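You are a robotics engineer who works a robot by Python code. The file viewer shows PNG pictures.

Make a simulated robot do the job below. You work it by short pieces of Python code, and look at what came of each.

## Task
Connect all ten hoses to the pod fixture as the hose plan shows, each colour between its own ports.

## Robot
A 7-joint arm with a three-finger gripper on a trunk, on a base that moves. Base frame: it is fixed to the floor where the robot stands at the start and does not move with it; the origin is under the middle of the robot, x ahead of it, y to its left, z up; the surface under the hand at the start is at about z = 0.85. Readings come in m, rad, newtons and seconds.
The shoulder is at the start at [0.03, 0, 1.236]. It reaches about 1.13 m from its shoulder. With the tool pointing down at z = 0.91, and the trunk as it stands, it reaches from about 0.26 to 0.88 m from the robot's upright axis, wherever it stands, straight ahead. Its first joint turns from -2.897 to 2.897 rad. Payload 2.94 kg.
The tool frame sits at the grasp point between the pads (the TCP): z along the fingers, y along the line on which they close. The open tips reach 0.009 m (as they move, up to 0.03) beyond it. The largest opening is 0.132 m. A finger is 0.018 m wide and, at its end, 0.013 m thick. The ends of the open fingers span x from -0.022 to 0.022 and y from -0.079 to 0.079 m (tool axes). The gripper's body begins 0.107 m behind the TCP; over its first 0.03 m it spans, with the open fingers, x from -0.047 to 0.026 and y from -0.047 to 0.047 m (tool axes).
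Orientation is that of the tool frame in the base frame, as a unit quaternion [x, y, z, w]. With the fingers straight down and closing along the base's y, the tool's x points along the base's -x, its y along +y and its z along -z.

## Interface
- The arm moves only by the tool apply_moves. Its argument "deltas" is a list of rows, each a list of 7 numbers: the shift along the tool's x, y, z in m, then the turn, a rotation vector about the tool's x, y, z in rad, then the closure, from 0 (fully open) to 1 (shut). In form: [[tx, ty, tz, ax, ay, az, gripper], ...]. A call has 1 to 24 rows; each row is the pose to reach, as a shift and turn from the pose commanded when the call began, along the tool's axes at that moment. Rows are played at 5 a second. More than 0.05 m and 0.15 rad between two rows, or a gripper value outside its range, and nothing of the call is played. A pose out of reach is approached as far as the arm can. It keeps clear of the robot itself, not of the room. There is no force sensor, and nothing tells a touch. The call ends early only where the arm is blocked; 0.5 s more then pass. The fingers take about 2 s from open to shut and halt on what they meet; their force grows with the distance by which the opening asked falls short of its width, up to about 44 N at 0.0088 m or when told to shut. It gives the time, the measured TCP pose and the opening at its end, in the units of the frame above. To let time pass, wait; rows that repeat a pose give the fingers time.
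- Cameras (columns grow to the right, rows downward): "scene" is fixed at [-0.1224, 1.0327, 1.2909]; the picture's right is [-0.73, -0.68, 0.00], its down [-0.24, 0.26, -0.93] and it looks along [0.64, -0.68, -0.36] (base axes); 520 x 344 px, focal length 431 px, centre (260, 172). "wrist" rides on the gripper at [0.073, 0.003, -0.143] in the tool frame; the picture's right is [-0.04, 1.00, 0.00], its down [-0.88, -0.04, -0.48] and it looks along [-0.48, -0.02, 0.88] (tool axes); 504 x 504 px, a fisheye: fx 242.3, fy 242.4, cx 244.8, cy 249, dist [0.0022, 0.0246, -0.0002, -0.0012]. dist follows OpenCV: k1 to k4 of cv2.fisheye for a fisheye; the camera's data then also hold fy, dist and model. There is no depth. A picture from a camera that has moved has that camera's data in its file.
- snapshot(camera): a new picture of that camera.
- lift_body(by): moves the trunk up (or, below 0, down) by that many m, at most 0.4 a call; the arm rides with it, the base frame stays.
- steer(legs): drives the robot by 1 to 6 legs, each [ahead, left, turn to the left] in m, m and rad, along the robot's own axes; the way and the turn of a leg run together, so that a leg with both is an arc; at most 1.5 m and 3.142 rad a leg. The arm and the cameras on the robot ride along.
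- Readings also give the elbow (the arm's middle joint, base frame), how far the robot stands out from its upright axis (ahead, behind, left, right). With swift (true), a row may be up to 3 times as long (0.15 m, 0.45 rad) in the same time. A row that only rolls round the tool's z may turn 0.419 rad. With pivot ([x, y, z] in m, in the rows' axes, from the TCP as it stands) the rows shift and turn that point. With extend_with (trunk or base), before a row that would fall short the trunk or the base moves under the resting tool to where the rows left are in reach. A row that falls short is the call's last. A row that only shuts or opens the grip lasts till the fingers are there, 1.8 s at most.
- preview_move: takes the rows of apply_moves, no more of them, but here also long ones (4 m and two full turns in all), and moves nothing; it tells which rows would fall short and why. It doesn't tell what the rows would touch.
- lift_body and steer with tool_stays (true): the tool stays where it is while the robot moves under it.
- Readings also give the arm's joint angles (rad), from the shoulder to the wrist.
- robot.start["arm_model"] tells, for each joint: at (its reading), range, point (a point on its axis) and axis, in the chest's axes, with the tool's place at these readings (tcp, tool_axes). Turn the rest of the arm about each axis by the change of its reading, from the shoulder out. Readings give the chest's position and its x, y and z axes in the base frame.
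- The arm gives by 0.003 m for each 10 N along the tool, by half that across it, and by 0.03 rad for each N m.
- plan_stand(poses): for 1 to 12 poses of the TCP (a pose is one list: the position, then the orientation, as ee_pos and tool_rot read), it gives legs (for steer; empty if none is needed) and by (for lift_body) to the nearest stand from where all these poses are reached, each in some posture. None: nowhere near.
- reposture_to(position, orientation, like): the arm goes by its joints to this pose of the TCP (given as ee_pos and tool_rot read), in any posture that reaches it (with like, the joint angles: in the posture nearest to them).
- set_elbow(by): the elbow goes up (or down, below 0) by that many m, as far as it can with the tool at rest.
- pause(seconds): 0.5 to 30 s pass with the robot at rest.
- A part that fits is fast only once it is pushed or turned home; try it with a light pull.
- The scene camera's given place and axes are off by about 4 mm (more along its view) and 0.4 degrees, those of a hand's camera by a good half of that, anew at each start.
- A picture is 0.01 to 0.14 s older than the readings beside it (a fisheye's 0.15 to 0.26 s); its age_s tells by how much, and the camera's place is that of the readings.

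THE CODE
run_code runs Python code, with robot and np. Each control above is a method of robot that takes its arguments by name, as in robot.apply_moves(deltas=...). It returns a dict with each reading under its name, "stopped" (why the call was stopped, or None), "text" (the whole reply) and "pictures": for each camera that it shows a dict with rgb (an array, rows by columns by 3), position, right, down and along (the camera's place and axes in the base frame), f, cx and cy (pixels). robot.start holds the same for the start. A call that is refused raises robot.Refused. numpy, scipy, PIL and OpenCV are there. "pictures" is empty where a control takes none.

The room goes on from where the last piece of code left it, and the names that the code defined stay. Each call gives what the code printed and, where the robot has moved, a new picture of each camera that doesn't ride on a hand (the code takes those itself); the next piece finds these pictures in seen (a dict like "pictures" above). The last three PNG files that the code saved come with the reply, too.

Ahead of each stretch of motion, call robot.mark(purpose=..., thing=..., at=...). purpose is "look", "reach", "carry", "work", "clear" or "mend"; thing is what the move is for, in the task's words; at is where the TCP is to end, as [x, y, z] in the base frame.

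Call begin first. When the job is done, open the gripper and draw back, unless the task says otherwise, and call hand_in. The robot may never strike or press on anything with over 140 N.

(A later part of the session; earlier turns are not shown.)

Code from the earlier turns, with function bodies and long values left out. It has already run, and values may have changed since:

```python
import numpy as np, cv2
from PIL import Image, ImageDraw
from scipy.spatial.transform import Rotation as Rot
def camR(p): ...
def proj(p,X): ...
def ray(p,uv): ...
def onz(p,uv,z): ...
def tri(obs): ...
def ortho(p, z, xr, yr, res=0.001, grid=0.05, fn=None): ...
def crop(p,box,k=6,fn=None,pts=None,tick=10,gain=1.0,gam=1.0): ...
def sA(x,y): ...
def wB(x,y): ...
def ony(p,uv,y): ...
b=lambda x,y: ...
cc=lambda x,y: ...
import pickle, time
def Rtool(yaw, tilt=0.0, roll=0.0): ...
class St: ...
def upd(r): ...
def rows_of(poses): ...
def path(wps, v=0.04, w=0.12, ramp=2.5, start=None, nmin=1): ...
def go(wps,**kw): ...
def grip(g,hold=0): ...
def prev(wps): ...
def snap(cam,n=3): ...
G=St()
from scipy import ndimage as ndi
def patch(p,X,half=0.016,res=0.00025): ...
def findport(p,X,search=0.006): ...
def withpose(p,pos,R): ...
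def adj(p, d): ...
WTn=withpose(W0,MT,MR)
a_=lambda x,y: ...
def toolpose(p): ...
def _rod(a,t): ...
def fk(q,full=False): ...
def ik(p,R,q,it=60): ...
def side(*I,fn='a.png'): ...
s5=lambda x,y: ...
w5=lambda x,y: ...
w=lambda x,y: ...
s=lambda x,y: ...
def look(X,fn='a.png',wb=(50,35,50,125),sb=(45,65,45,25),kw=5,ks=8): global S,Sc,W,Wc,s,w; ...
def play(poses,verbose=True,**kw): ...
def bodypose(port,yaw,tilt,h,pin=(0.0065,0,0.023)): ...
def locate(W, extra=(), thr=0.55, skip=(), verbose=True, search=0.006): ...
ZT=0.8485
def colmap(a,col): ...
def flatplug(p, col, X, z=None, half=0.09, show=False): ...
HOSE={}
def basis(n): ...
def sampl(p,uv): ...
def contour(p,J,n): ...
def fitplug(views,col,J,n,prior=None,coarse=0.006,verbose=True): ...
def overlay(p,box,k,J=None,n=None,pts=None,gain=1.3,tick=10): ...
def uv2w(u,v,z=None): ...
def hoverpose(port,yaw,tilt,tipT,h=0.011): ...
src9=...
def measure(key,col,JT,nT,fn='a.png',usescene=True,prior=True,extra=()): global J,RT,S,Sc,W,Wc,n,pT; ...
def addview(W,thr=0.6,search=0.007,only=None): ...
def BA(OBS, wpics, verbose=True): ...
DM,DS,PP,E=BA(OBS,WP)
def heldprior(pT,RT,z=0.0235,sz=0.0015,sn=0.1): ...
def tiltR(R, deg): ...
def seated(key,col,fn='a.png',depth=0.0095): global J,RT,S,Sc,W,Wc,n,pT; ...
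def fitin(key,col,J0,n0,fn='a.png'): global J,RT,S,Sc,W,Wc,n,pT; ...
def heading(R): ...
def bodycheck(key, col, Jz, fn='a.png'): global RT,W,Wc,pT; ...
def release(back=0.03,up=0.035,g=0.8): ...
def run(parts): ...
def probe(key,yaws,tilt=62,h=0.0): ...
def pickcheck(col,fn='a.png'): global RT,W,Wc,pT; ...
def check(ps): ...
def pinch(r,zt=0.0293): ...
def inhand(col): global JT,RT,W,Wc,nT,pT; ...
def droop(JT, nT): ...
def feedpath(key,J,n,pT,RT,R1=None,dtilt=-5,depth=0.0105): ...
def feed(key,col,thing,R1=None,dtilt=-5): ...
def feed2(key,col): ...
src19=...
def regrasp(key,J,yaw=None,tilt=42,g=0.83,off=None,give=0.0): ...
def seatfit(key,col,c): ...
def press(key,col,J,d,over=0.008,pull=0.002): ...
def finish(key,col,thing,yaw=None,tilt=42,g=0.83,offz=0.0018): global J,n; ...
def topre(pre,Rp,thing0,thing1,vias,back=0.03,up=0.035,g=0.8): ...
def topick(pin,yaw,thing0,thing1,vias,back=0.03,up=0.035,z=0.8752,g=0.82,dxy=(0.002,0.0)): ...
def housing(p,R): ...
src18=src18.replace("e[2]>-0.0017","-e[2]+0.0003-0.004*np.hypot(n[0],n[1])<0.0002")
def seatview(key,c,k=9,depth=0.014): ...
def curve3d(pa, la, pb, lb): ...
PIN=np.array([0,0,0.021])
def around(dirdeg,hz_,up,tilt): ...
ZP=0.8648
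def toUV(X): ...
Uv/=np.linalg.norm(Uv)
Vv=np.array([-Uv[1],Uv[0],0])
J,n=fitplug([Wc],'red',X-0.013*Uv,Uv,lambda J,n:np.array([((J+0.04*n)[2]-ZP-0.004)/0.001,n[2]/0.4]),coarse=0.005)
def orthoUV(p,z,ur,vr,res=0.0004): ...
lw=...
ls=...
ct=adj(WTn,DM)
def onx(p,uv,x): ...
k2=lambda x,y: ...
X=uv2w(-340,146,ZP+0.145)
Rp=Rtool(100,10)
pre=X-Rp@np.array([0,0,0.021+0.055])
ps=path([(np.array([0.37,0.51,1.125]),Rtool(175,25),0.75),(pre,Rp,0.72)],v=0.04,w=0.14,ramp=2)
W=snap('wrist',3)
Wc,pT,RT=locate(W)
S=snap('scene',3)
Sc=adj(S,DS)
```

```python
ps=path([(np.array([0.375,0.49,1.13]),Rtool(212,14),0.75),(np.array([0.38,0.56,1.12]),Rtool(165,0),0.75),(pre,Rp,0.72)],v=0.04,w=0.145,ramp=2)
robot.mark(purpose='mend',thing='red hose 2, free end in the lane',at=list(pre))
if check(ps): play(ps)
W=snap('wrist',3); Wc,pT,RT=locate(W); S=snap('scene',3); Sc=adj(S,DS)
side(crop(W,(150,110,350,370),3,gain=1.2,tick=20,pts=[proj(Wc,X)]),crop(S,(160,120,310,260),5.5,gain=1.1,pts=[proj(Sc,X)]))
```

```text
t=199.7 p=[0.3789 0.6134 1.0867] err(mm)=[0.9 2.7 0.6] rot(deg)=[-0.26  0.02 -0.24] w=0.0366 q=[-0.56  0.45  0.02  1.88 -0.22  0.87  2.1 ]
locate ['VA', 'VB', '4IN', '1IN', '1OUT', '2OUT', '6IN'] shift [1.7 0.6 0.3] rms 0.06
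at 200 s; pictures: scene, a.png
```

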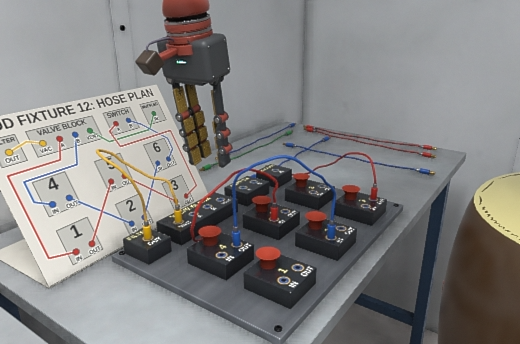

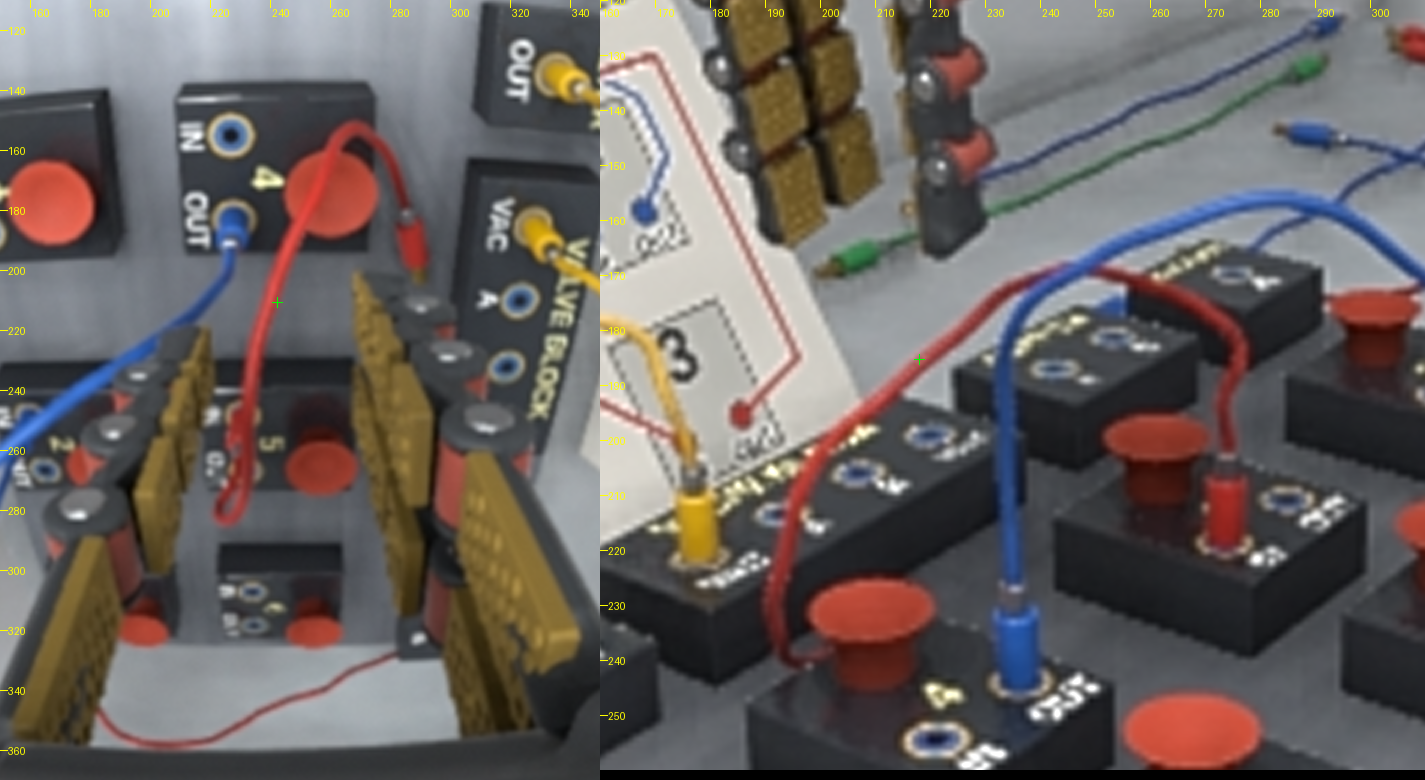

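```python
lw=[(150+x/3,110+y/3) for x,y in [(243,480),(248,400),(258,335),(272,285),(288,245),(308,205),(330,162),(352,130),(385,155),(403,205)]]
for uv,X_ in curve3d(Wc,lw,Sc,ls): print(np.round(uv),toUV(X_),X_.round(4))
```

```text
[231. 270.] [-197.  127.   77.] [0.3795 0.4523 0.9418]
[231. 270.] [-270.4  132.7  154.5] [0.3756 0.5259 1.0193]
[233. 243.] [-312.2  136.2  160.5] [0.3736 0.5677 1.0253]
[236. 222.] [-331.4  139.7  151.2] [0.3745 0.5873 1.016 ]
[241. 205.] [-345.7  144.4  143.4] [0.3774 0.602  1.0082]
[246. 192.] [-356.8  149.5  137.2] [0.381  0.6137 1.002 ]
[253. 178.] [-367.8  156.2  129.3] [0.3862 0.6255 0.9941]
[260. 164.] [-377.   164.2  112.2] [0.3929 0.6356 0.977 ]
[267. 153.] [-378.2  175.    75.6] [0.4035 0.6382 0.9404]
[267. 153.] [-369.4  178.1   44.7] [0.4077 0.6299 0.9095]
[278. 162.] [-362.4  191.    57.9] [0.4214 0.6247 0.9227]
[278. 162.] [-354.1  194.9   31.9] [0.4263 0.6169 0.8967]
[284. 178.] [-350.4  195.3   84.7] [0.4273 0.6134 0.9495]
at 200 s; pictures: none, as the robot has not moved
```

```python
off=pT-G.cp; X=np.array([0.381,0.6137,1.002]); Rp=Rtool(77,24); pk=X-Rp@PIN-off
robot.mark(purpose='mend',thing='red hose 2, free end in the lane',at=list(pk))
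ps=path([(pk-0.028*Rp[:,2],Rtool(80,21),0.76),(pk,Rp,0.82)],v=0.025,ramp=1.5)+[(pk,Rp,1.0)]
def at(X,yaw,tilt,g=1.0): R=Rtool(yaw,tilt); return (np.array(X)-R@PIN-off,R,g)
p2=path([at([0.386,0.612,1.075],80,18),at([0.38,0.645,1.05],92,0),at([0.378,0.665,1.0],94,-4)],v=0.025,start=ps[-1])
if check(ps+p2):
    play(ps)
    if G.w>0.002: robot.mark(purpose='mend',thing='red hose 2, free end to the left strip',at=list(p2[-1][0])); play(p2)
W=snap('wrist',2); Wc,pT,RT=locate(W); S=snap('scene',2); Sc=adj(S,DS)
side(crop(W,(150,30,350,300),2.6,gain=1.2,tick=20),crop(S,(60,160,310,344),4,gain=1.1,tick=20))
```

```text
t=202.4 p=[0.3808 0.6214 1.0208] err(mm)=[-0.6  1.5 -0.9] rot(deg)=[-0.1  -0.09 -0.35] w=0.0036 q=[-0.62  0.67  0.05  1.68 -0.31  1.08  2.62]
t=205.1 p=[0.3766 0.6635 1.0205] err(mm)=[-0.  2. -1.] rot(deg)=[-0.18 -0.06 -0.11] w=0.0036 q=[-0.53  0.5   0.11  1.86  0.1   0.64  1.95]
locate ['VA', 'VB', '1IN', '1OUT'] shift [ 0.8 -0.1  0.1] rms 0.10
at 205 s; pictures: scene, a.png
```

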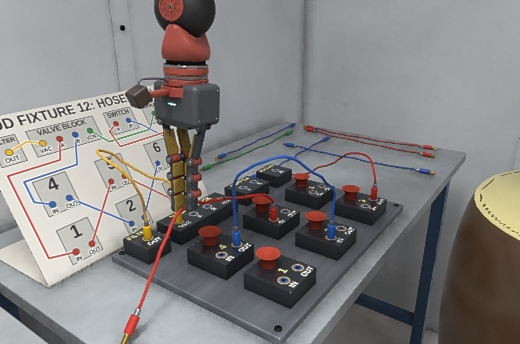

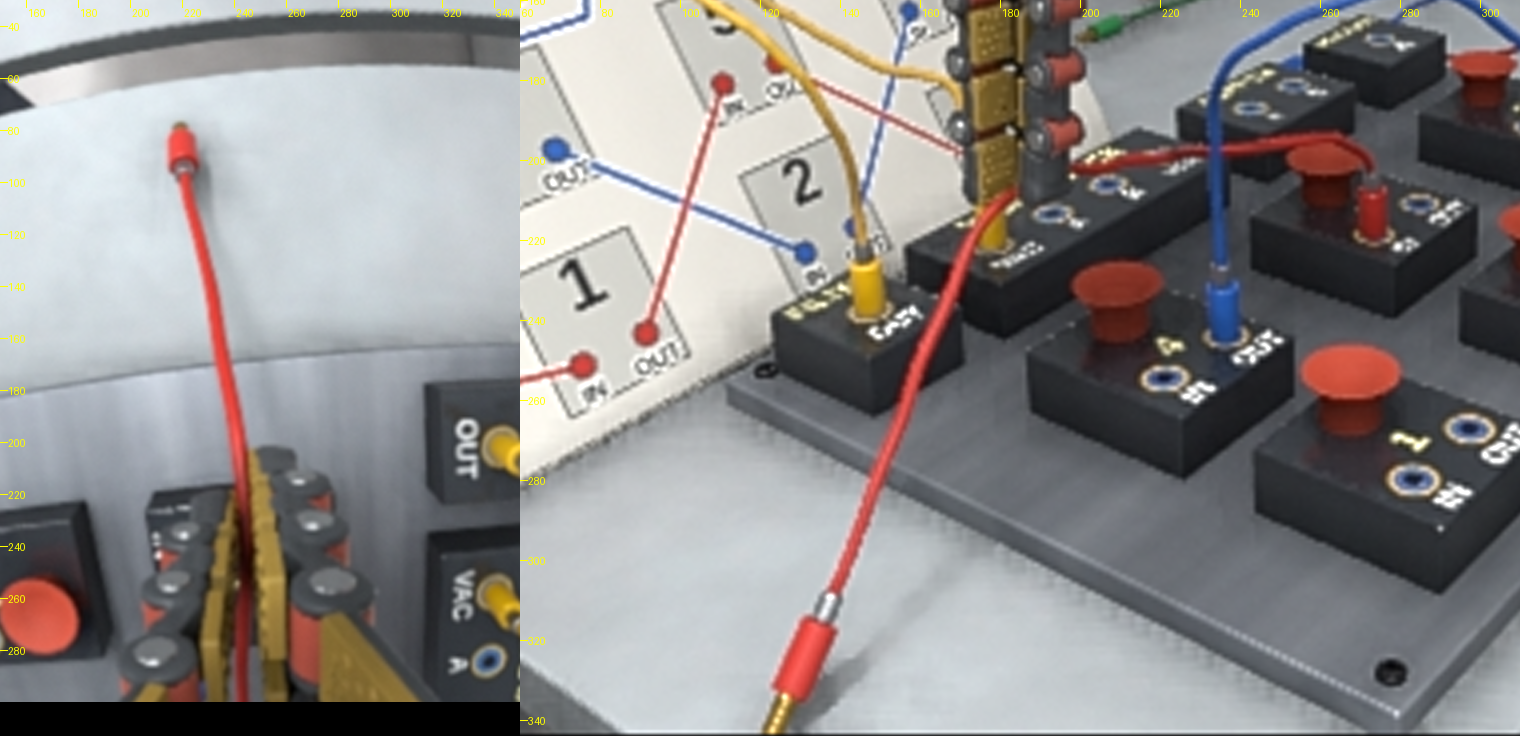

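```python
ps=path([at([0.378,0.63,0.965],96,8)],v=0.02,ramp=1.5); p,R,_=ps[-1]
robot.mark(purpose='mend',thing='red hose 2, free end to the left strip',at=list(p))
play(ps+[(p,R,0.76)]*2)
pre=np.array([0.355,0.735,ZT+0.029+0.06])
ps=path([(np.array([0.37,0.68,0.975]),Rtool(99,6),0.76),(pre,Rtool(101,0),0.76)],v=0.035,ramp=1.5)
robot.mark(purpose='reach',thing='red hose 2, free end',at=list(pre)); play(ps)
W=snap('wrist',3); Wc,pT,RT=locate(W); S=snap('scene',3); Sc=adj(S,DS)
side(crop(W,(150,70,350,340),2.6,gain=1.2,tick=20),crop(S,(100,230,240,344),6,gain=1.1,tick=20))
```

```text
t=207.0 p=[0.3755 0.632  0.9874] err(mm)=[-0.7  1.2  1.1] rot(deg)=[-0.19 -0.19 -0.38] w=0.0315 q=[-0.57  0.56  0.13  1.83 -0.2   0.68  2.2 ]
t=208.4 p=[0.3557 0.7377 0.9397] err(mm)=[0.1 1.6 0.7] rot(deg)=[-0.48 -0.05 -0.13] w=0.0315 q=[-0.68  0.66  0.16  1.73 -0.01  0.58  2.07]
locate ['4IN', '1IN'] shift [ 1.6 -0.3  0.3] rms 0.08
at 208 s; pictures: scene, a.png
```

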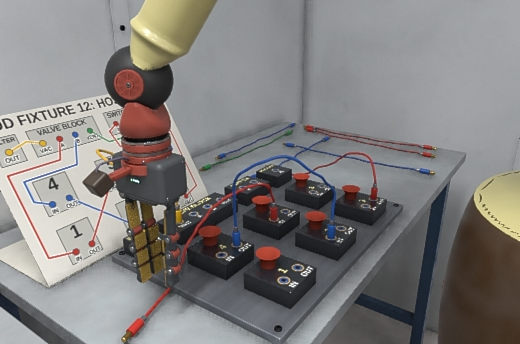

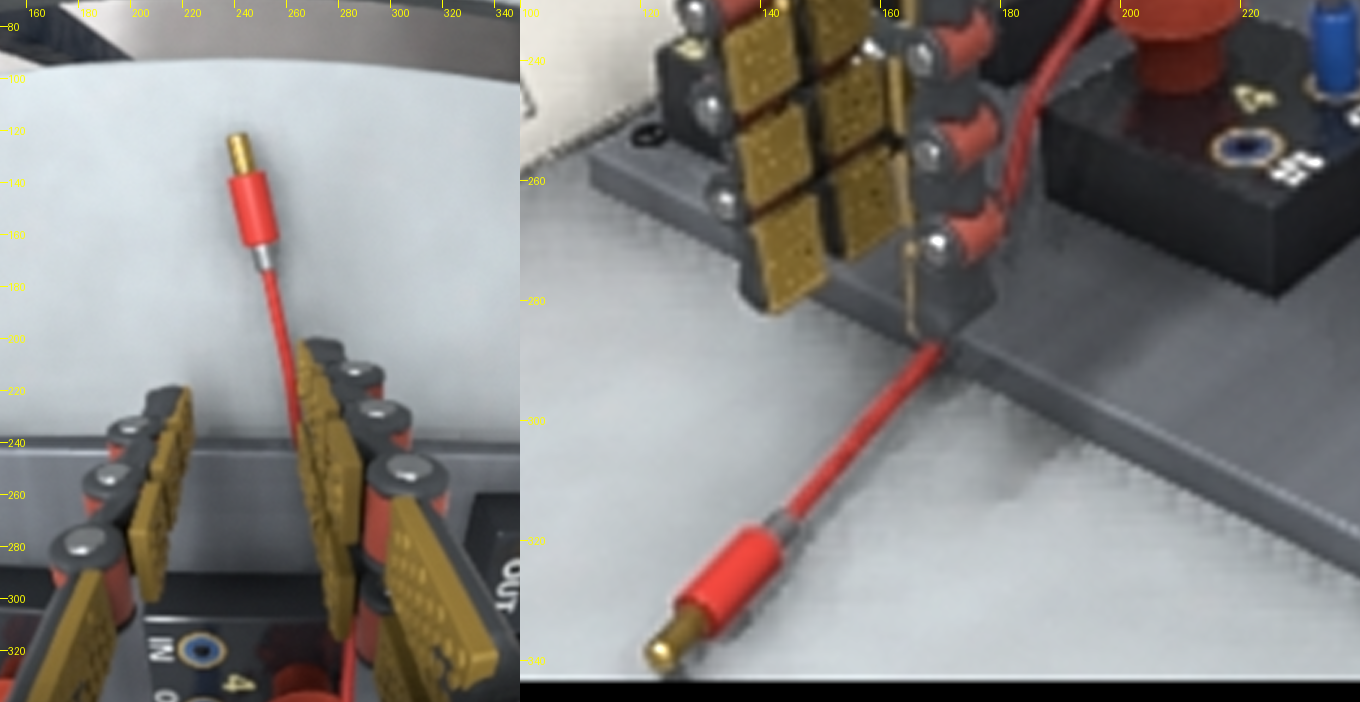

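```python
src23 = r'''
def hosebehind(views,col,J,n,st=(0.016,0.024,0.032,0.040,0.048,0.056)):
    ms=[ndi.gaussian_filter(np.clip(colmap(p['rgb'],col),0,0.7),0.8) for p in views]
    pts=[J-0.008*n]; d=-n.copy(); g=np.arange(-0.004,0.00401,0.00025); A,B=np.meshgrid(g,g,indexing='ij'); sc=[]
    for k in range(len(st)):
        a,b=basis(d); P=pts[-1]+d*0.008+A[...,None]*a+B[...,None]*b; v=[]
        for p,m in zip(views,ms):
            uv=proj(p,P); v.append(ndi.map_coordinates(m,[uv[...,1],uv[...,0]],order=1))
        t=sum(v)-(A**2+B**2)/0.004**2*0.15; i=np.unravel_index(t.argmax(),t.shape); sc.append([round(float(x[i]),2) for x in v])
        nd=P[i]-pts[-1]; d=0.6*d+0.4*nd/np.linalg.norm(nd); d/=np.linalg.norm(d); pts.append(P[i])
    pts=np.array(pts); q=pts[2:]; c=q.mean(0); dd=np.linalg.svd(q-c)[2][0]; dd*=np.sign(dd@n)
    print('hose',sc); return c,dd,pts
def aimpinch(X,dd,zfloor,tilt=0.0,deep=0.005):
    R=Rtool(np.degrees(np.arctan2(dd[1],dd[0])),tilt); p=X-R@np.array([0,0,0.0285-deep])
    low=min((p+R@np.array([x,0,0.0285]))[2] for x in (-0.022,0.022)); p[2]+=max(0,zfloor+0.0008-low)
    return p,R
'''
open('h23.py','w').write(src23); exec(src23)
c_=tri([(Wc,(247.5,150)),(Sc,(135,326.5))])[0]; t_=tri([(Wc,(241.5,121.5)),(Sc,(123.3,339))])[0]; n0=(t_-c_)/np.linalg.norm(t_-c_)
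J,n=fitplug([Wc,Sc],'red',c_-0.013*n0,n0,None,coarse=0.002); X,dd,pts=hosebehind([Wc,Sc],'red',J,n); print(toUV(J),n.round(3),toUV(X),dd.round(3))
off=pT-G.cp; pk,Rp=aimpinch(X,dd,ZT); print(pk,heading(Rp),toUV(pk+Rp@[-0.022,0,0.0285]),Rp.T@(J-pk),Rp.T@n)
side(overlay(Wc,(200,105,300,250),3,J,n,pts=proj(Wc,pts)),overlay(Sc,(110,275,190,344),6,J,n,pts=proj(Sc,pts)))
```

```text
fit edges [48, 45] rms 0.21
hose [[0.69, 0.63], [0.69, 0.64], [0.69, 0.65], [0.69, 0.64], [0.69, 0.65], [0.69, 0.65]]
[-523.8  147.4  -10.1] [-0.362  0.932 -0.009] [-484.9  156.4   -7. ] [-0.354  0.931 -0.084]
[0.37111369 0.74162529 0.88134231] 110.8229997390392 [-463.5  161.5  -12. ] [0.03992873 0.00013644 0.02662116] [ 0.99994102 -0.00651181  0.00869248]
at 208 s; pictures: a.png
```

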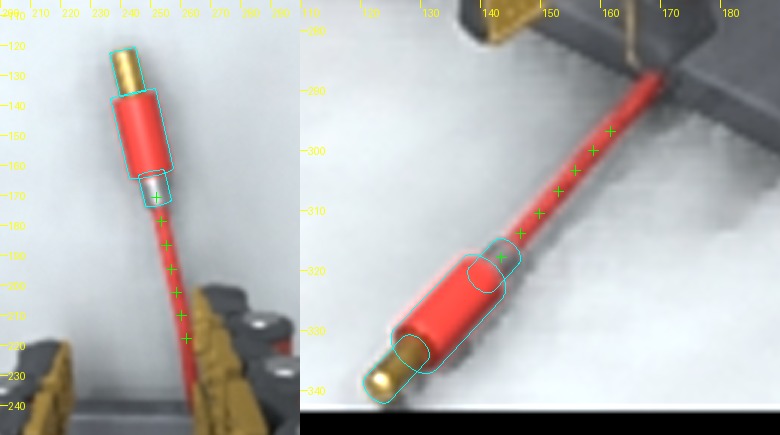

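```python
pk=pk-off
ps=path([(pk+[0,0,0.018],Rp,0.8),(pk,Rp,0.86)],v=0.025,ramp=1.5)+[(pk,Rp,1.0)]
robot.mark(purpose='reach',thing='red hose 2, free end',at=list(pk)); play(ps)
JT=np.array([0.040,-0.0033,0.0262]); nT=np.array([0.995,-0.09,0.03]); OFF=np.array([0.0,0.002,0.001])
for yaw in (174,168,162):
    ph,Rh=hoverpose(PP['1OUT'],yaw,71,JT+0.04*nT,h=0.013)
    ps=path([(pk+[0.003,-0.008,0.07],Rtool(112,6),1),([0.375,0.66,1.10],Rtool(120,28),1),([0.34,0.59,1.19],Rtool(140,48),1),([0.265,0.57,1.13],Rtool(yaw-10,64),1),(ph+[-0.002,0.002,0.04],Rtool(yaw,70),1),(ph,Rh,1)],v=0.042,w=0.13)
    if check(ps+[(ph+[-0.016,0.002,-0.02],Rh,1)]): break
else: ps=None
print(yaw,len(ps))
if G.w>0.002 and ps:
    robot.mark(purpose='carry',thing='red hose 2, free end',at=list(ph)); play(ps)
    src9=src9.replace("heldprior(pT,RT) if prior","heldprior(pT,RT,z=JT[2],sz=0.004,sn=0.2) if prior"); open('h9.py','w').write(src9); exec(src9)
    measure('1OUT','red',JT,nT)
```

```text
t=210.4 p=[0.3681 0.744  0.8813] err(mm)=[-0.7  2.1  1.5] rot(deg)=[ 0.07  0.09 -0.3 ] w=0.0032 q=[-0.67  0.77  0.19  1.66  0.    0.52  1.89]
174 20
t=215.6 p=[0.2386 0.5678 0.9943] err(mm)=[-0.2  3.2  1.2] rot(deg)=[-0.22  0.   -0.21] w=0.0032 q=[-1.18 -0.29  1.49  1.82 -1.81  1.21  3.02]
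locate ['1IN', '1OUT', '2OUT'] shift [-0.9  0.7  0. ] rms 0.07
fit edges [44, 45] rms 0.25
JT [37.6 -1.3 26.2] nT [ 0.988 -0.022  0.153] tip-port [ 4.2  5.3 14.8] lean 10.5 true-cmd [-1.5  3.8  1.8]
at 216 s; pictures: scene, a.png
```

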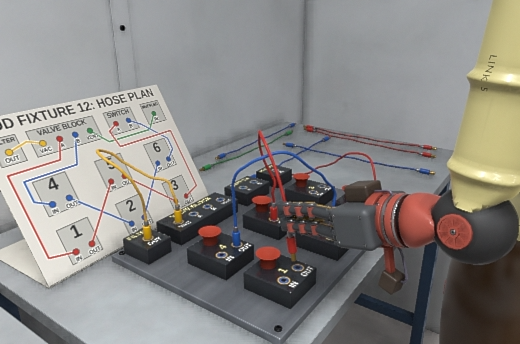

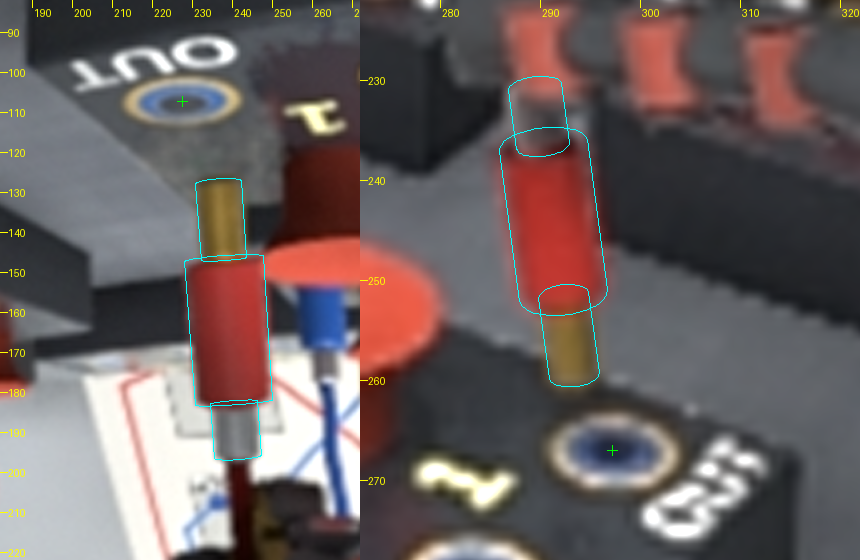

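```python
src18=src18.replace("k=np.sin(g0)/0.5;","k=max(0.85,np.sin(g0)/0.5);"); open('h18.py','w').write(src18); exec(src18)
ok=feed('1OUT','red','red hose 2 into pod 1 OUT',R1=Rtool(173,64),dtilt=-4); print(ok)
if ok:
    Image.open('a.png').save('b.png'); finish('1OUT','red','red hose 2 plug in pod 1 OUT',yaw=172,offz=0.0016)
```

```text
t=217.6 p=[0.2442 0.5599 0.9768] err(mm)=[0.3 1.8 1.5] rot(deg)=[-0.19 -0.27 -0.12] w=0.0032 q=[-1.1  -0.31  1.46  1.85 -1.84  1.07  2.99]
locate ['1IN', '2OUT'] shift [-1.6  1.5 -0.8] rms 0.09
fit edges [36, 35] rms 0.22
JT [36.3 -1.1 25.4] tip-port [ 0.7 -0.  -1.7] lean 16.2 true-cmd [-0.6  3.2  1.9]
t=218.8 p=[0.2315 0.5613 0.9737] err(mm)=[-1.3  3.1  3. ] rot(deg)=[-0.18 -0.22 -0.26] w=0.0032 q=[-1.12 -0.33  1.43  1.88 -1.81  1.01  2.96]
locate ['1IN', '2OUT'] shift [-1.8  3.4 -0. ] rms 0.13
fit edges [30, 30] rms 0.24
JT [35.8 -1.  25.8] tip-port [ 1.5 -0.6 -6.8] lean 5.5 true-cmd [-1.1  4.5  2.9]
True
t=221.3 p=[0.2296 0.5591 0.9419] err(mm)=[0.1 2.5 0.4] rot(deg)=[-0.2  -0.05  0.18] w=0.0220 q=[-0.94 -0.33  1.3   1.93 -1.79  0.65  2.79]
locate ['1IN', '2OUT'] shift [-1.2  0.3 -0.6] rms 0.08
fit edges [30] rms 0.29
depth 7.5 JT [ 1.3  1.2 17.3] true-cmd [-0.5  3.6  1.4]
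t=223.8 p=[0.2288 0.5609 0.9353] err(mm)=[-0.1  3.4  8. ] rot(deg)=[-0.41 -0.55 -0.01] w=0.0136 q=[-0.96 -0.31  1.33  1.9  -1.79  0.67  2.81]
t=224.5 p=[0.2291 0.5606 0.9354] err(mm)=[ 0.2  3.1 -0.7] rot(deg)=[-0.25  0.1   0.04] w=0.0136 q=[-0.95 -0.32  1.33  1.91 -1.8   0.66  2.81]
travel 7.2, give on push 6.8, rise on pull 0.58, give on pull -1.4, depth 13.3
at 225 s; pictures: scene, b.png, a.png
```

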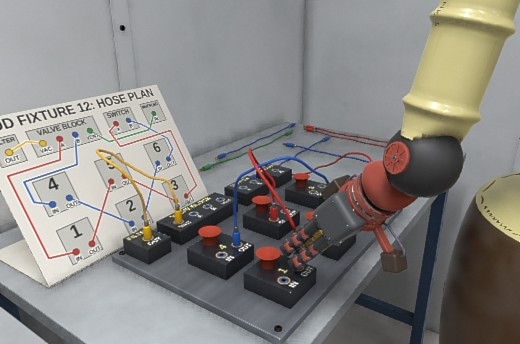

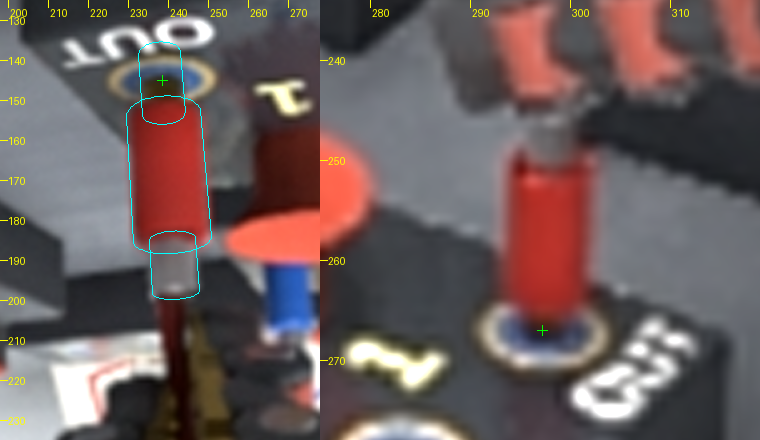

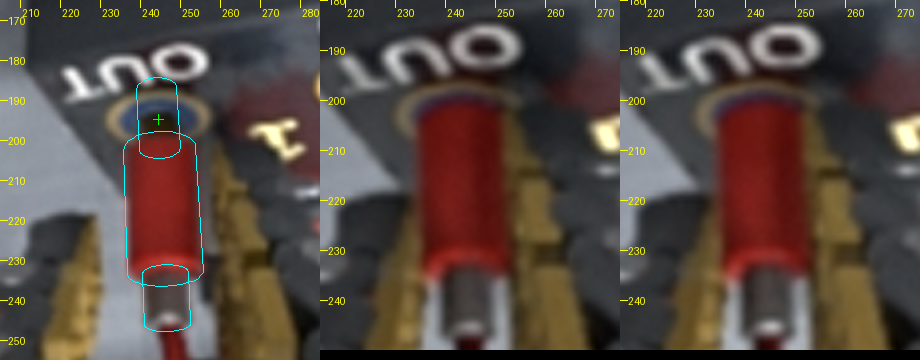

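```python
hz=HOSE['r2']
if topick(hz['pin'],182,'red hose 2','red hose 3',[(np.array([0.205,0.56,1.10]),Rtool(172,24)),(np.array([0.27,0.42,1.16]),Rtool(176,6)),(np.array([0.38,0.02,1.08]),Rtool(181,0))],back=0.025,z=0.874,dxy=(0.0025,0.001)):
    r=pickcheck('red')
```

```text
6 23
t=227.4 p=[0.2053 0.5616 1.1025] err(mm)=[-0.3  0.5  1. ] rot(deg)=[ 0.21 -0.08 -0.16] w=0.0261 q=[-0.8  -0.26  0.46  2.34 -0.79  0.48  1.64]
t=232.3 p=[ 0.4128 -0.2408  0.879 ] err(mm)=[-4.4 -0.7  3.5] rot(deg)=[ 0.   -0.23 -0.17] w=0.0236 q=[ 0.86  1.14  0.12  0.92  0.    0.95 -0.89]
pin in hand [ 0.   0.8 30.1] body [53.   0.6 23. ] yaw -179.1 true-cmd [-3.3 -1.7  4.6]
at 232 s; pictures: scene, a.png
```

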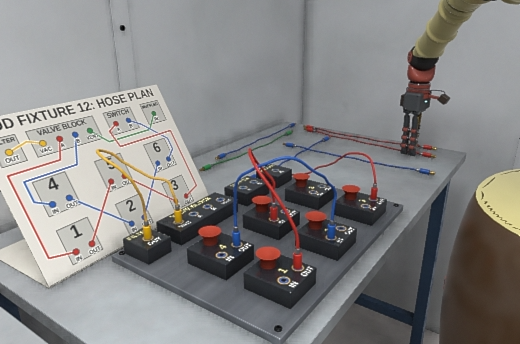

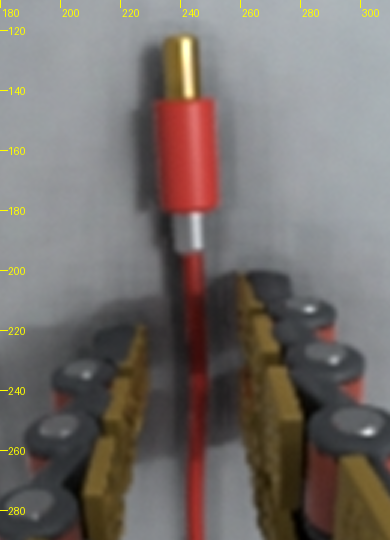

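```python
if pinch(r):
    inhand('red'); JT,nT=droop(JT,nT); c0=G.cp.copy(); L=uv2w(-505,70)
    p1=path([(c0+[0.004,0,0.05],Rtool(182,3),1),([0.50,-0.2,1.12],Rtool(203,25),1),([0.54,-0.1,1.36],Rtool(248,50),1)],v=0.044,ramp=3.5)
    p2=path([([0.46,0.2,1.455],Rtool(262,52),1),([L[0]+0.01,L[1]-0.085,1.455],Rtool(270,52),1)],v=0.0475,ramp=5.7,start=p1[-1])
    print(len(p1),len(p2),L)
    if check(p1+p2):
        robot.mark(purpose='carry',thing='red hose 3',at=list(PP['VA']+[0,0,0.09])); play(p1); play(p2)
        ims=[]
        for i in range(3):
            s1=robot.snapshot(camera='scene')['pictures']['scene']; ims.append(crop(s1,(0,0,300,250),1.6,tick=50)); time.sleep(0.2)
        side(*ims)
```

```text
t=233.8 p=[ 0.4139 -0.2397  0.8769] err(mm)=[-3.3 -0.4  2.2] rot(deg)=[-0.11 -0.12 -0.05] w=0.0033 q=[ 0.85  1.14  0.12  0.92  0.    0.95 -0.89]
in hand [40.  -1.4 23.6] [ 0.998 -0.058  0.029]
18 24 [0.28279905 0.75025298 0.89520051]
preview would fall short: row 8, 9, 10, 11, 12, 13, 14 (row 8: the arm is stretched; short by 0.007 m and 0.017 rad; another posture of the arm reaches the last pose; with extend_with the robot looks for a place from which the rows are in reach)
at 234 s; pictures: scene
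```

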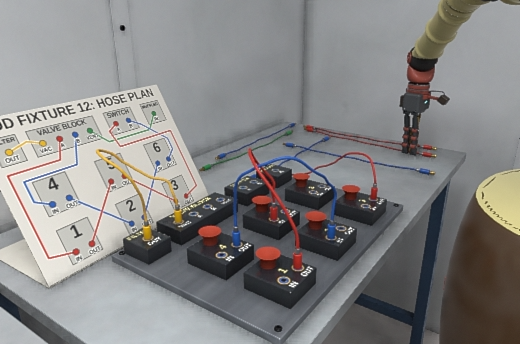

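```python
p1=path([(c0+[0.004,0,0.05],Rtool(182,3),1),([0.48,-0.17,1.12],Rtool(196,26),1),([0.50,0.0,1.33],Rtool(232,50),1)],v=0.044,ramp=3.5)
p2=path([([0.43,0.27,1.455],Rtool(256,52),1),([L[0]+0.01,L[1]-0.085,1.455],Rtool(270,52),1)],v=0.043,ramp=5.7,start=p1[-1])
print(len(p1),len(p2),L)
if check(p1+p2):
    robot.mark(purpose='carry',thing='red hose 3',at=list(PP['VA']+[0,0,0.09])); play(p1); play(p2)
    ims=[]
    for i in range(3):
        s1=robot.snapshot(camera='scene')['pictures']['scene']; ims.append(crop(s1,(0,0,300,250),1.6,tick=50)); time.sleep(0.2)
    side(*ims)
```

```text
16 23 [0.28279905 0.75025298 0.89520051]
t=238.4 p=[0.4991 0.003  1.3335] err(mm)=[-1.5  1.9  2. ] rot(deg)=[ 0.1  -0.12 -0.13] w=0.0028 q=[ 0.82  0.57  0.1   1.16  0.86  1.52 -1.87]
t=244.3 p=[0.2932 0.6687 1.4564] err(mm)=[-0.2  2.3 -0.1] rot(deg)=[ 0.01  0.18 -0.  ] w=0.0028 q=[-0.23 -0.19  0.2   1.79  0.94  1.25 -1.61]
at 245 s; pictures: scene, a.png
```

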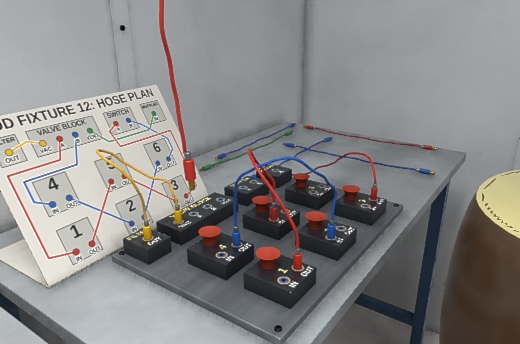

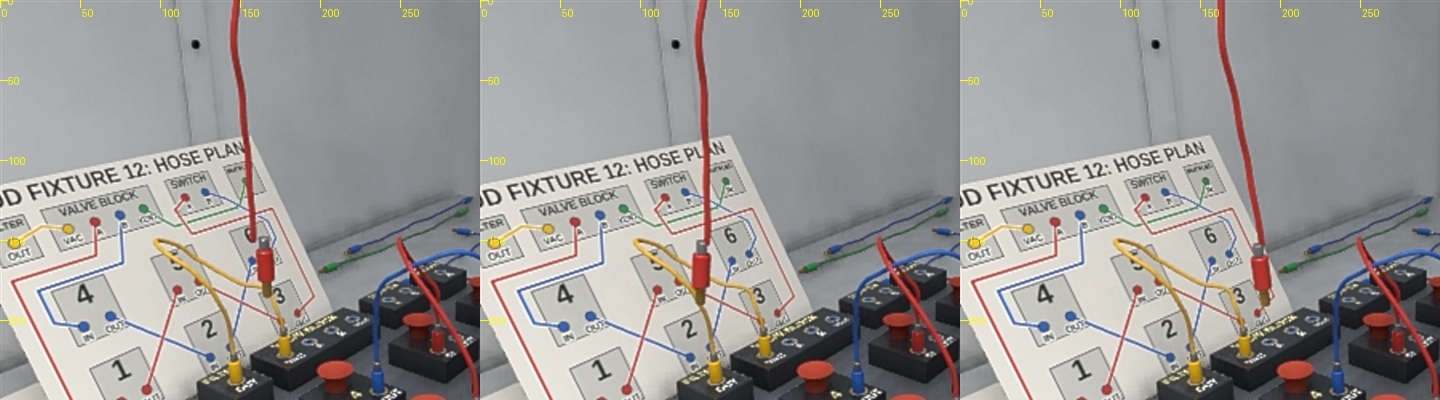

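```python
inhand('red'); nT[2]=0.01; OFF=np.array([0.0005,0.002,0.0012])
ph,Rh=hoverpose(PP['VA'],260,72,JT+0.04*nT,h=0.013)
p3=path([([L[0]+0.01,L[1]-0.085,1.27],Rtool(270,52),1),([L[0]+0.012,L[1]-0.088,1.195],Rtool(270,54),1),([0.40,0.625,1.14],Rtool(268,60),1),(ph+[-0.025,0.01,0.055],Rtool(262,70),1),(ph,Rh,1)],v=0.04,ramp=3)
print(len(p3))
if G.w>0.002 and check(p3):
    play(p3); measure('VA','red',JT,nT)
```

```text
in hand [39.5 -5.  23.5] [ 0.988 -0.154  0.03 ]
18
t=253.8 p=[0.5021 0.554  0.9916] err(mm)=[ 0.5 -0.2  0.6] rot(deg)=[-0.32 -0.09  0.09] w=0.0028 q=[ 0.1   0.61  0.71  1.39  1.5   1.25 -2.7 ]
locate ['VA', 'VB', 'VENT'] shift [ 0.7 -0.7 -0.5] rms 0.03
fit edges [46, 37] rms 0.50
JT [39.2 -4.  21.7] nT [ 0.984 -0.171 -0.06 ] tip-port [-0.6 -7.7 14. ] lean 24.0 true-cmd [ 0.7 -0.9  0.3]
at 254 s; pictures: scene, a.png
```

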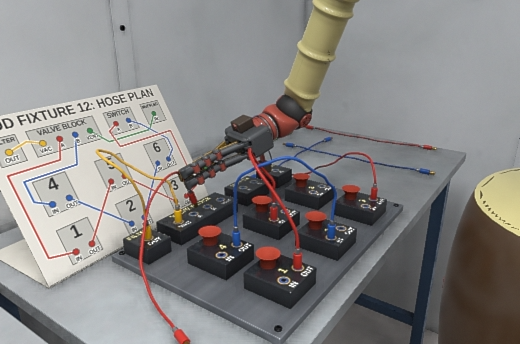

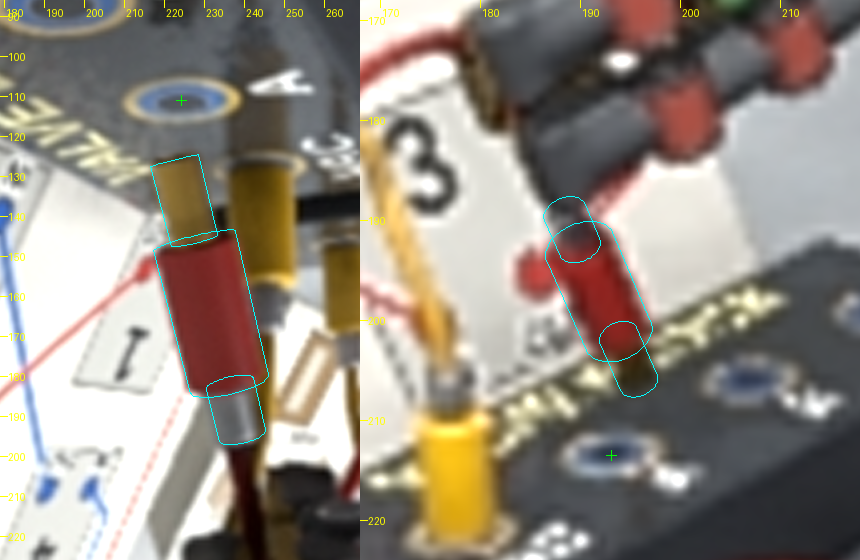

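```python
src24 = r'''
def entryR(target=17.0,maxtilt=75.0):
    # roll out most of the plug's sideways lean, then set the hand's tilt for the wanted lean
    nT_=G.cR.T@n; R=G.cR@Rot.from_euler('z',-0.8*np.arctan2(nT_[1],nT_[0])).as_matrix()
    t0=np.degrees(np.arccos(-G.cR[2,2])); best=None; ax=G.cR[:,1]
    for t in np.arange(-25,maxtilt-t0+0.01,0.5):
        R1=Rot.from_rotvec(-np.radians(t)*ax).as_matrix()@R; m=R1@nT_
        if m[:2]@(-R1[:2,2])<=0: continue
        e=abs(np.degrees(np.arccos(-m[2]))-target)
        if best is None or e<best[0]: best=(e,t,R1,np.degrees(np.arccos(-m[2])))
    c,zb=housing(PP['VA']-best[2]@(G.cR.T@(J+0.04*n-pT))+[0,0,-0.003],best[2])
    print('tilt %.1f lean %.1f housing bottom %.0f'%(t0+best[1],best[3],(zb-PP['VA'][2])*1000)); return best[2],t0+best[1]
def plugin(key,col,name,yaw=None,maxtilt=75.0,target=17.0,offz=None,tilt=42):
    y0=heading(G.cR); oz=pT[2]-G.cp[2]; R1,t=entryR(target,maxtilt)
    ok=feed(key,col,'%s into %s'%(name,key),R1=R1,dtilt=-min(9,max(3,t-60))); print(ok)
    if ok:
        Image.open('a.png').save('b.png'); finish(key,col,'%s plug in %s'%(name,key),yaw=y0 if yaw is None else yaw,offz=oz+0.0004 if offz is None else offz,tilt=tilt)
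'''
open('h24.py','w').write(src24); exec(src24)
plugin('VA','red','red hose 3',yaw=256)
```

```text
tilt 75.0 lean 19.0 housing bottom 27
t=255.7 p=[0.5126 0.5562 0.9758] err(mm)=[0.1 0.9 0.6] rot(deg)=[-0.09 -0.08 -0.24] w=0.0028 q=[ 0.1   0.68  0.69  1.35  1.52  1.29 -2.57]
locate ['VB', 'VENT'] shift [-0.1 -0.4 -1.1] rms 0.04
fit edges [36, 31] rms 0.29
JT [39.1 -4.5 21.2] tip-port [-0.3 -0.3 -1.4] lean 18.8 true-cmd [1.1 0.4 1.7]
t=257.1 p=[0.5137 0.5472 0.9745] err(mm)=[1.  1.7 2.6] rot(deg)=[ 0.24 -0.04 -0.07] w=0.0028 q=[ 0.1   0.64  0.67  1.36  1.43  1.19 -2.5 ]
locate ['VB', 'VENT'] shift [-0.4 -0.5  0.2] rms 0.10
fit edges [30, 29] rms 0.23
JT [37.3 -3.4 27.3] tip-port [-0.3 -1.1 -6.7] lean 7.5 true-cmd [1.6 0.7 2.9]
True
t=260.0 p=[0.5087 0.5437 0.9428] err(mm)=[-0.2  1.2  0.4] rot(deg)=[ 0.12 -0.38 -0.23] w=0.0228 q=[-0.01  0.5   0.66  1.47  1.26  0.75 -2.39]
locate ['VB', 'VENT'] shift [0.4 0.7 1.1] rms 0.05
fit edges [30] rms 0.39
depth 6.2 JT [ 1.5 -0.9 17.1] true-cmd [0.9 1.4 1.9]
t=262.7 p=[0.5114 0.5423 0.9352] err(mm)=[1.9 0.4 8.4] rot(deg)=[ 0.69 -0.18 -0.05] w=0.0135 q=[-0.01  0.53  0.66  1.44  1.26  0.76 -2.39]
t=263.4 p=[0.5114 0.5427 0.9354] err(mm)=[ 1.9  0.8 -4. ] rot(deg)=[-0.15  0.2  -0.29] w=0.0135 q=[-0.01  0.51  0.66  1.46  1.26  0.74 -2.38]
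travel 4.7, give on push 10.6, rise on pull -2.42, give on pull -4.4, depth 14.2
at 263 s; pictures: scene, b.png, a.png
```

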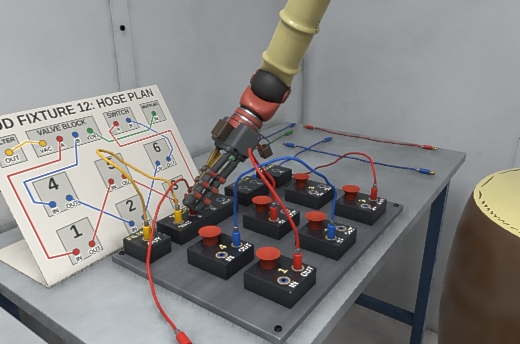

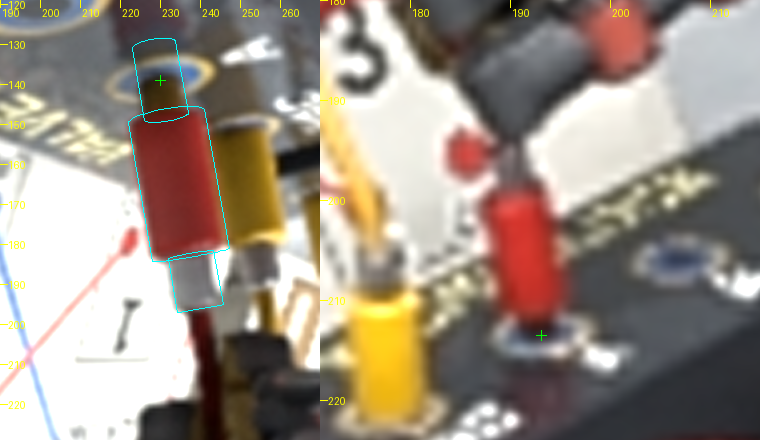

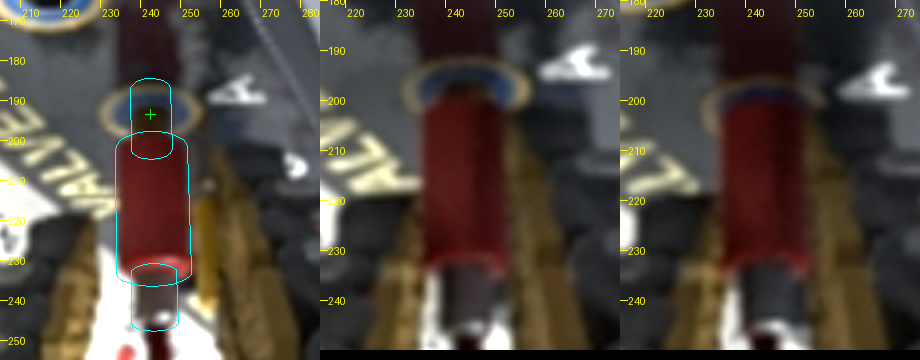

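```python
src19=src19.replace("path([(p+[0,0,-(0.0135-d)-over],R,1.0)],v=0.0045,ramp=1.0,start=(p,R,1.0)))","(lambda q:q+q[-1:])(path([(p+sh+[0,0,-0.005],R,1.0),(p+sh+[0,0,-(0.0135-d)-over],R,1.0)],v=0.0045,ramp=1.0,start=(p,R,1.0))))").replace("R=G.cR; play([(p,R,0.88)","R=G.cR; sh=-R[:,2]*[1,1,0]; sh*=G.shift/np.linalg.norm(sh); play([(p,R,0.88)")
G.shift=0.0012; open('h19.py','w').write(src19); exec(src19)
S=snap('scene',4); Sc=adj(S,DS)
X=onz(Sc,(181,336),ZT+0.008); f=onz(Sc,(173.5,328),ZT+0.011); nn=X-f; nn[2]=0; nn/=np.linalg.norm(nn); yw=np.degrees(np.arctan2(nn[1],nn[0]))%360; print(toUV(X),toUV(f),yw)
side(crop(S,(130,290,220,344),7))
```

```text
[-512.    75.    -8.3] [-509.    92.7   -5.3] 177.9207771466946
at 263 s; pictures: a.png
```

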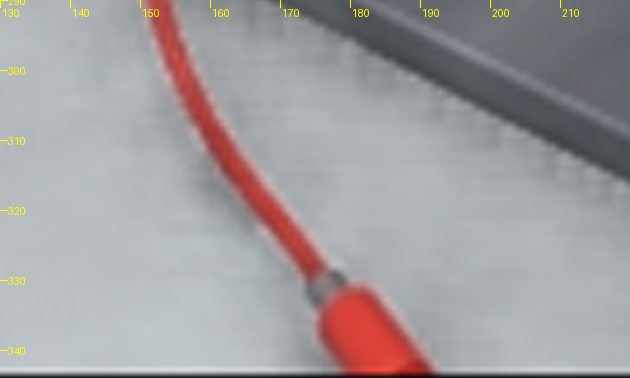

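```python
X=onz(Sc,(183,339),ZT+0.007); pre=X-nn*0.053; pre[2]=ZT+0.029+0.05
topre(pre,Rtool(yw),'red hose 3','red hose 3, free end',[(np.array([0.49,0.50,1.08]),Rtool(250,30)),(np.array([0.41,0.63,1.13]),Rtool(215,8)),(pre+[0,-0.01,0.08],Rtool(yw+4,0))])
W=snap('wrist',3); Wc,pT,RT=locate(W); S=snap('scene',3); Sc=adj(S,DS)
r=flatplug(Wc,'red',X[:2]); print(r)
side(crop(W,(150,90,350,330),2.5,gain=1.1,tick=20,pts=[proj(Wc,r['C']),proj(Wc,r['pin']+[0,0,0.004])]),crop(S,(125,260,235,344),6,gain=1.2,pts=[proj(Sc,r['C']),proj(Sc,r['pin']+[0,0,0.004])]))
```

```text
t=265.6 p=[0.4907 0.5021 1.0822] err(mm)=[0.1 1.  0.7] rot(deg)=[-0.12 -0.06 -0.18] w=0.0267 q=[-0.03  0.26  0.47  1.66  0.8   0.7  -1.81]
t=268.9 p=[0.3331 0.7597 0.9298] err(mm)=[-1.4  1.6  0.8] rot(deg)=[-0.46  0.12 -0.33] w=0.0267 q=[-0.73  0.56  0.4   1.59 -0.01  0.59  0.78]
locate ['VB', 'VENT', '4IN', '1IN'] shift [0.  2.8 0.6] rms 0.25
{'C': array([0.27947578, 0.75961457, 0.8555    ]), 'n': array([-0.97791769,  0.20899043,  0.        ]), 'yaw': 167.93680447908108, 'pin': array([0.33127517, 0.74839653, 0.8485    ]), 'hyaw': 168.69065281215182, 'sc': 0.7195155024528503}
at 269 s; pictures: scene, a.png
```

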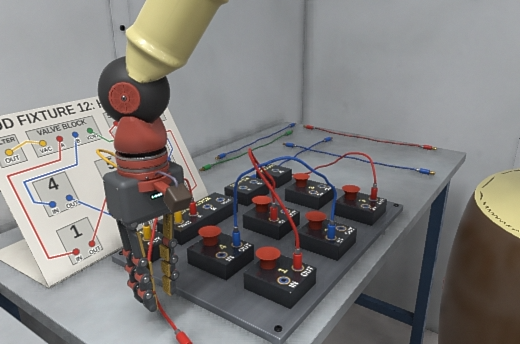

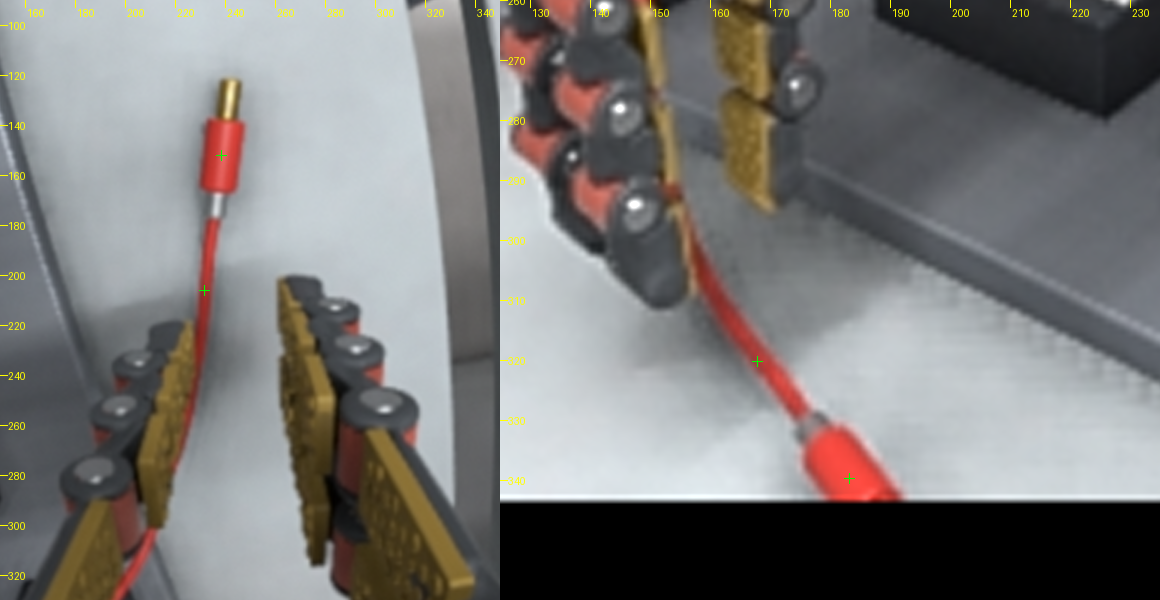

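```python
off=pT-G.cp; pk=r['pin']+[0,0,0.0294]-off; Rp=Rtool(169)
ps=path([(pk+[0,0,0.015],Rp,0.82),(pk,Rp,0.86)],v=0.025,ramp=1.5)+[(pk,Rp,1.0)]
robot.mark(purpose='reach',thing='red hose 3, free end',at=list(pk)); play(ps)
inhand('red'); JT,nT=droop(JT,nT); OFF=np.array([-0.001,0.0035,0.0015])
ph,Rh=hoverpose(PP['1IN'],174,70,JT+0.04*nT,h=0.013)
ps=path([(pk+[-0.003,-0.005,0.06],Rtool(169,8),1),([0.285,0.675,1.03],Rtool(171,45),1),(ph+[0.004,0.008,0.035],Rtool(174,68),1),(ph,Rh,1)],v=0.035,w=0.13)
if G.w>0.002 and check(ps+[(ph+[-0.016,0.002,-0.02],Rh,1)]):
    robot.mark(purpose='carry',thing='red hose 3, free end',at=list(ph)); play(ps)
    measure('1IN','red',JT,nT)
```

```text
t=271.2 p=[0.3307 0.7485 0.8761] err(mm)=[-0.2  3.2 -0.4] rot(deg)=[-0.11  0.01 -0.25] w=0.0033 q=[-0.72  0.62  0.44  1.57 -0.    0.5   0.92]
in hand [41.  -0.6 23.5] [0.999 0.026 0.025]
t=274.7 p=[0.2386 0.6067 0.9927] err(mm)=[-0.8  2.4  0.4] rot(deg)=[-0.03 -0.18 -0.17] w=0.0033 q=[-1.22 -0.12  1.34  1.8  -1.77  1.2   3.02]
locate ['1IN', '2OUT'] shift [-1.3  0.3 -0.3] rms 0.09
fit edges [39, 34] rms 0.31
JT [41.  -2.5 22.7] nT [ 0.998 -0.062 -0.021] tip-port [-2.1  1.4 14.1] lean 21.6 true-cmd [-1.1  3.   2. ]
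at 275 s; pictures: scene, a.png
```

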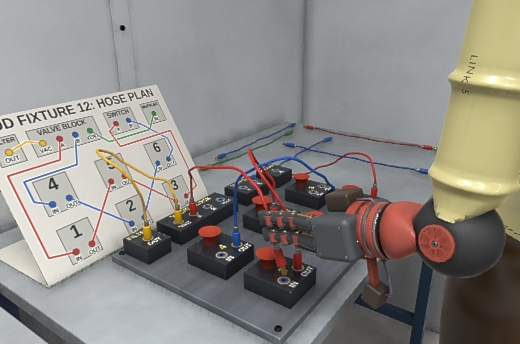

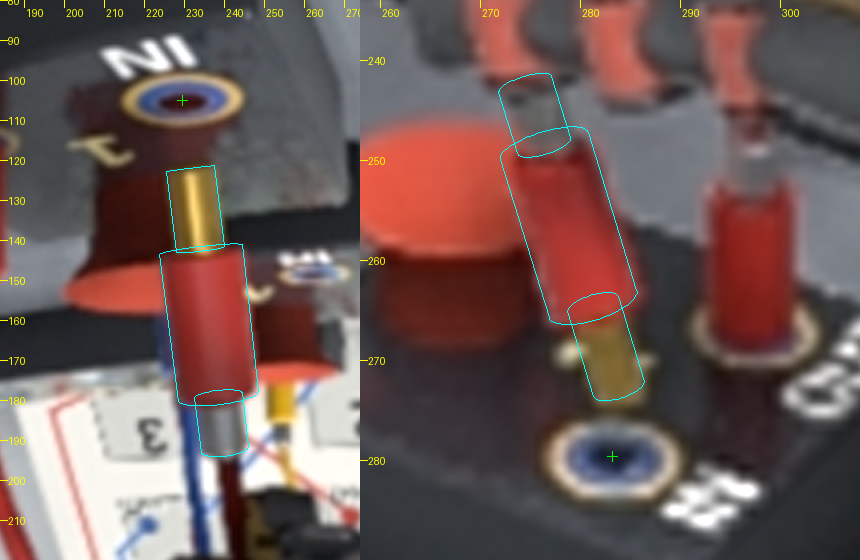

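```python
plugin('1IN','red','red hose 3',yaw=174,maxtilt=73,target=18)
```

```text
tilt 73.0 lean 18.4 housing bottom 36
t=276.6 p=[0.2367 0.6013 0.9775] err(mm)=[0.7 2.1 1.7] rot(deg)=[-0.13 -0.38 -0.15] w=0.0033 q=[-1.24 -0.24  1.58  1.64 -1.74  1.23  3.03]
locate [] shift [0. 0. 0.] rms 0.00
fit edges [24, 23] rms 0.25
JT [39.8 -3.  22.9] tip-port [ 0.6 -2.2 -1.2] lean 20.1 true-cmd [1.3 1.4 2.2]
not caught
False
at 277 s; pictures: scene, b.png
```

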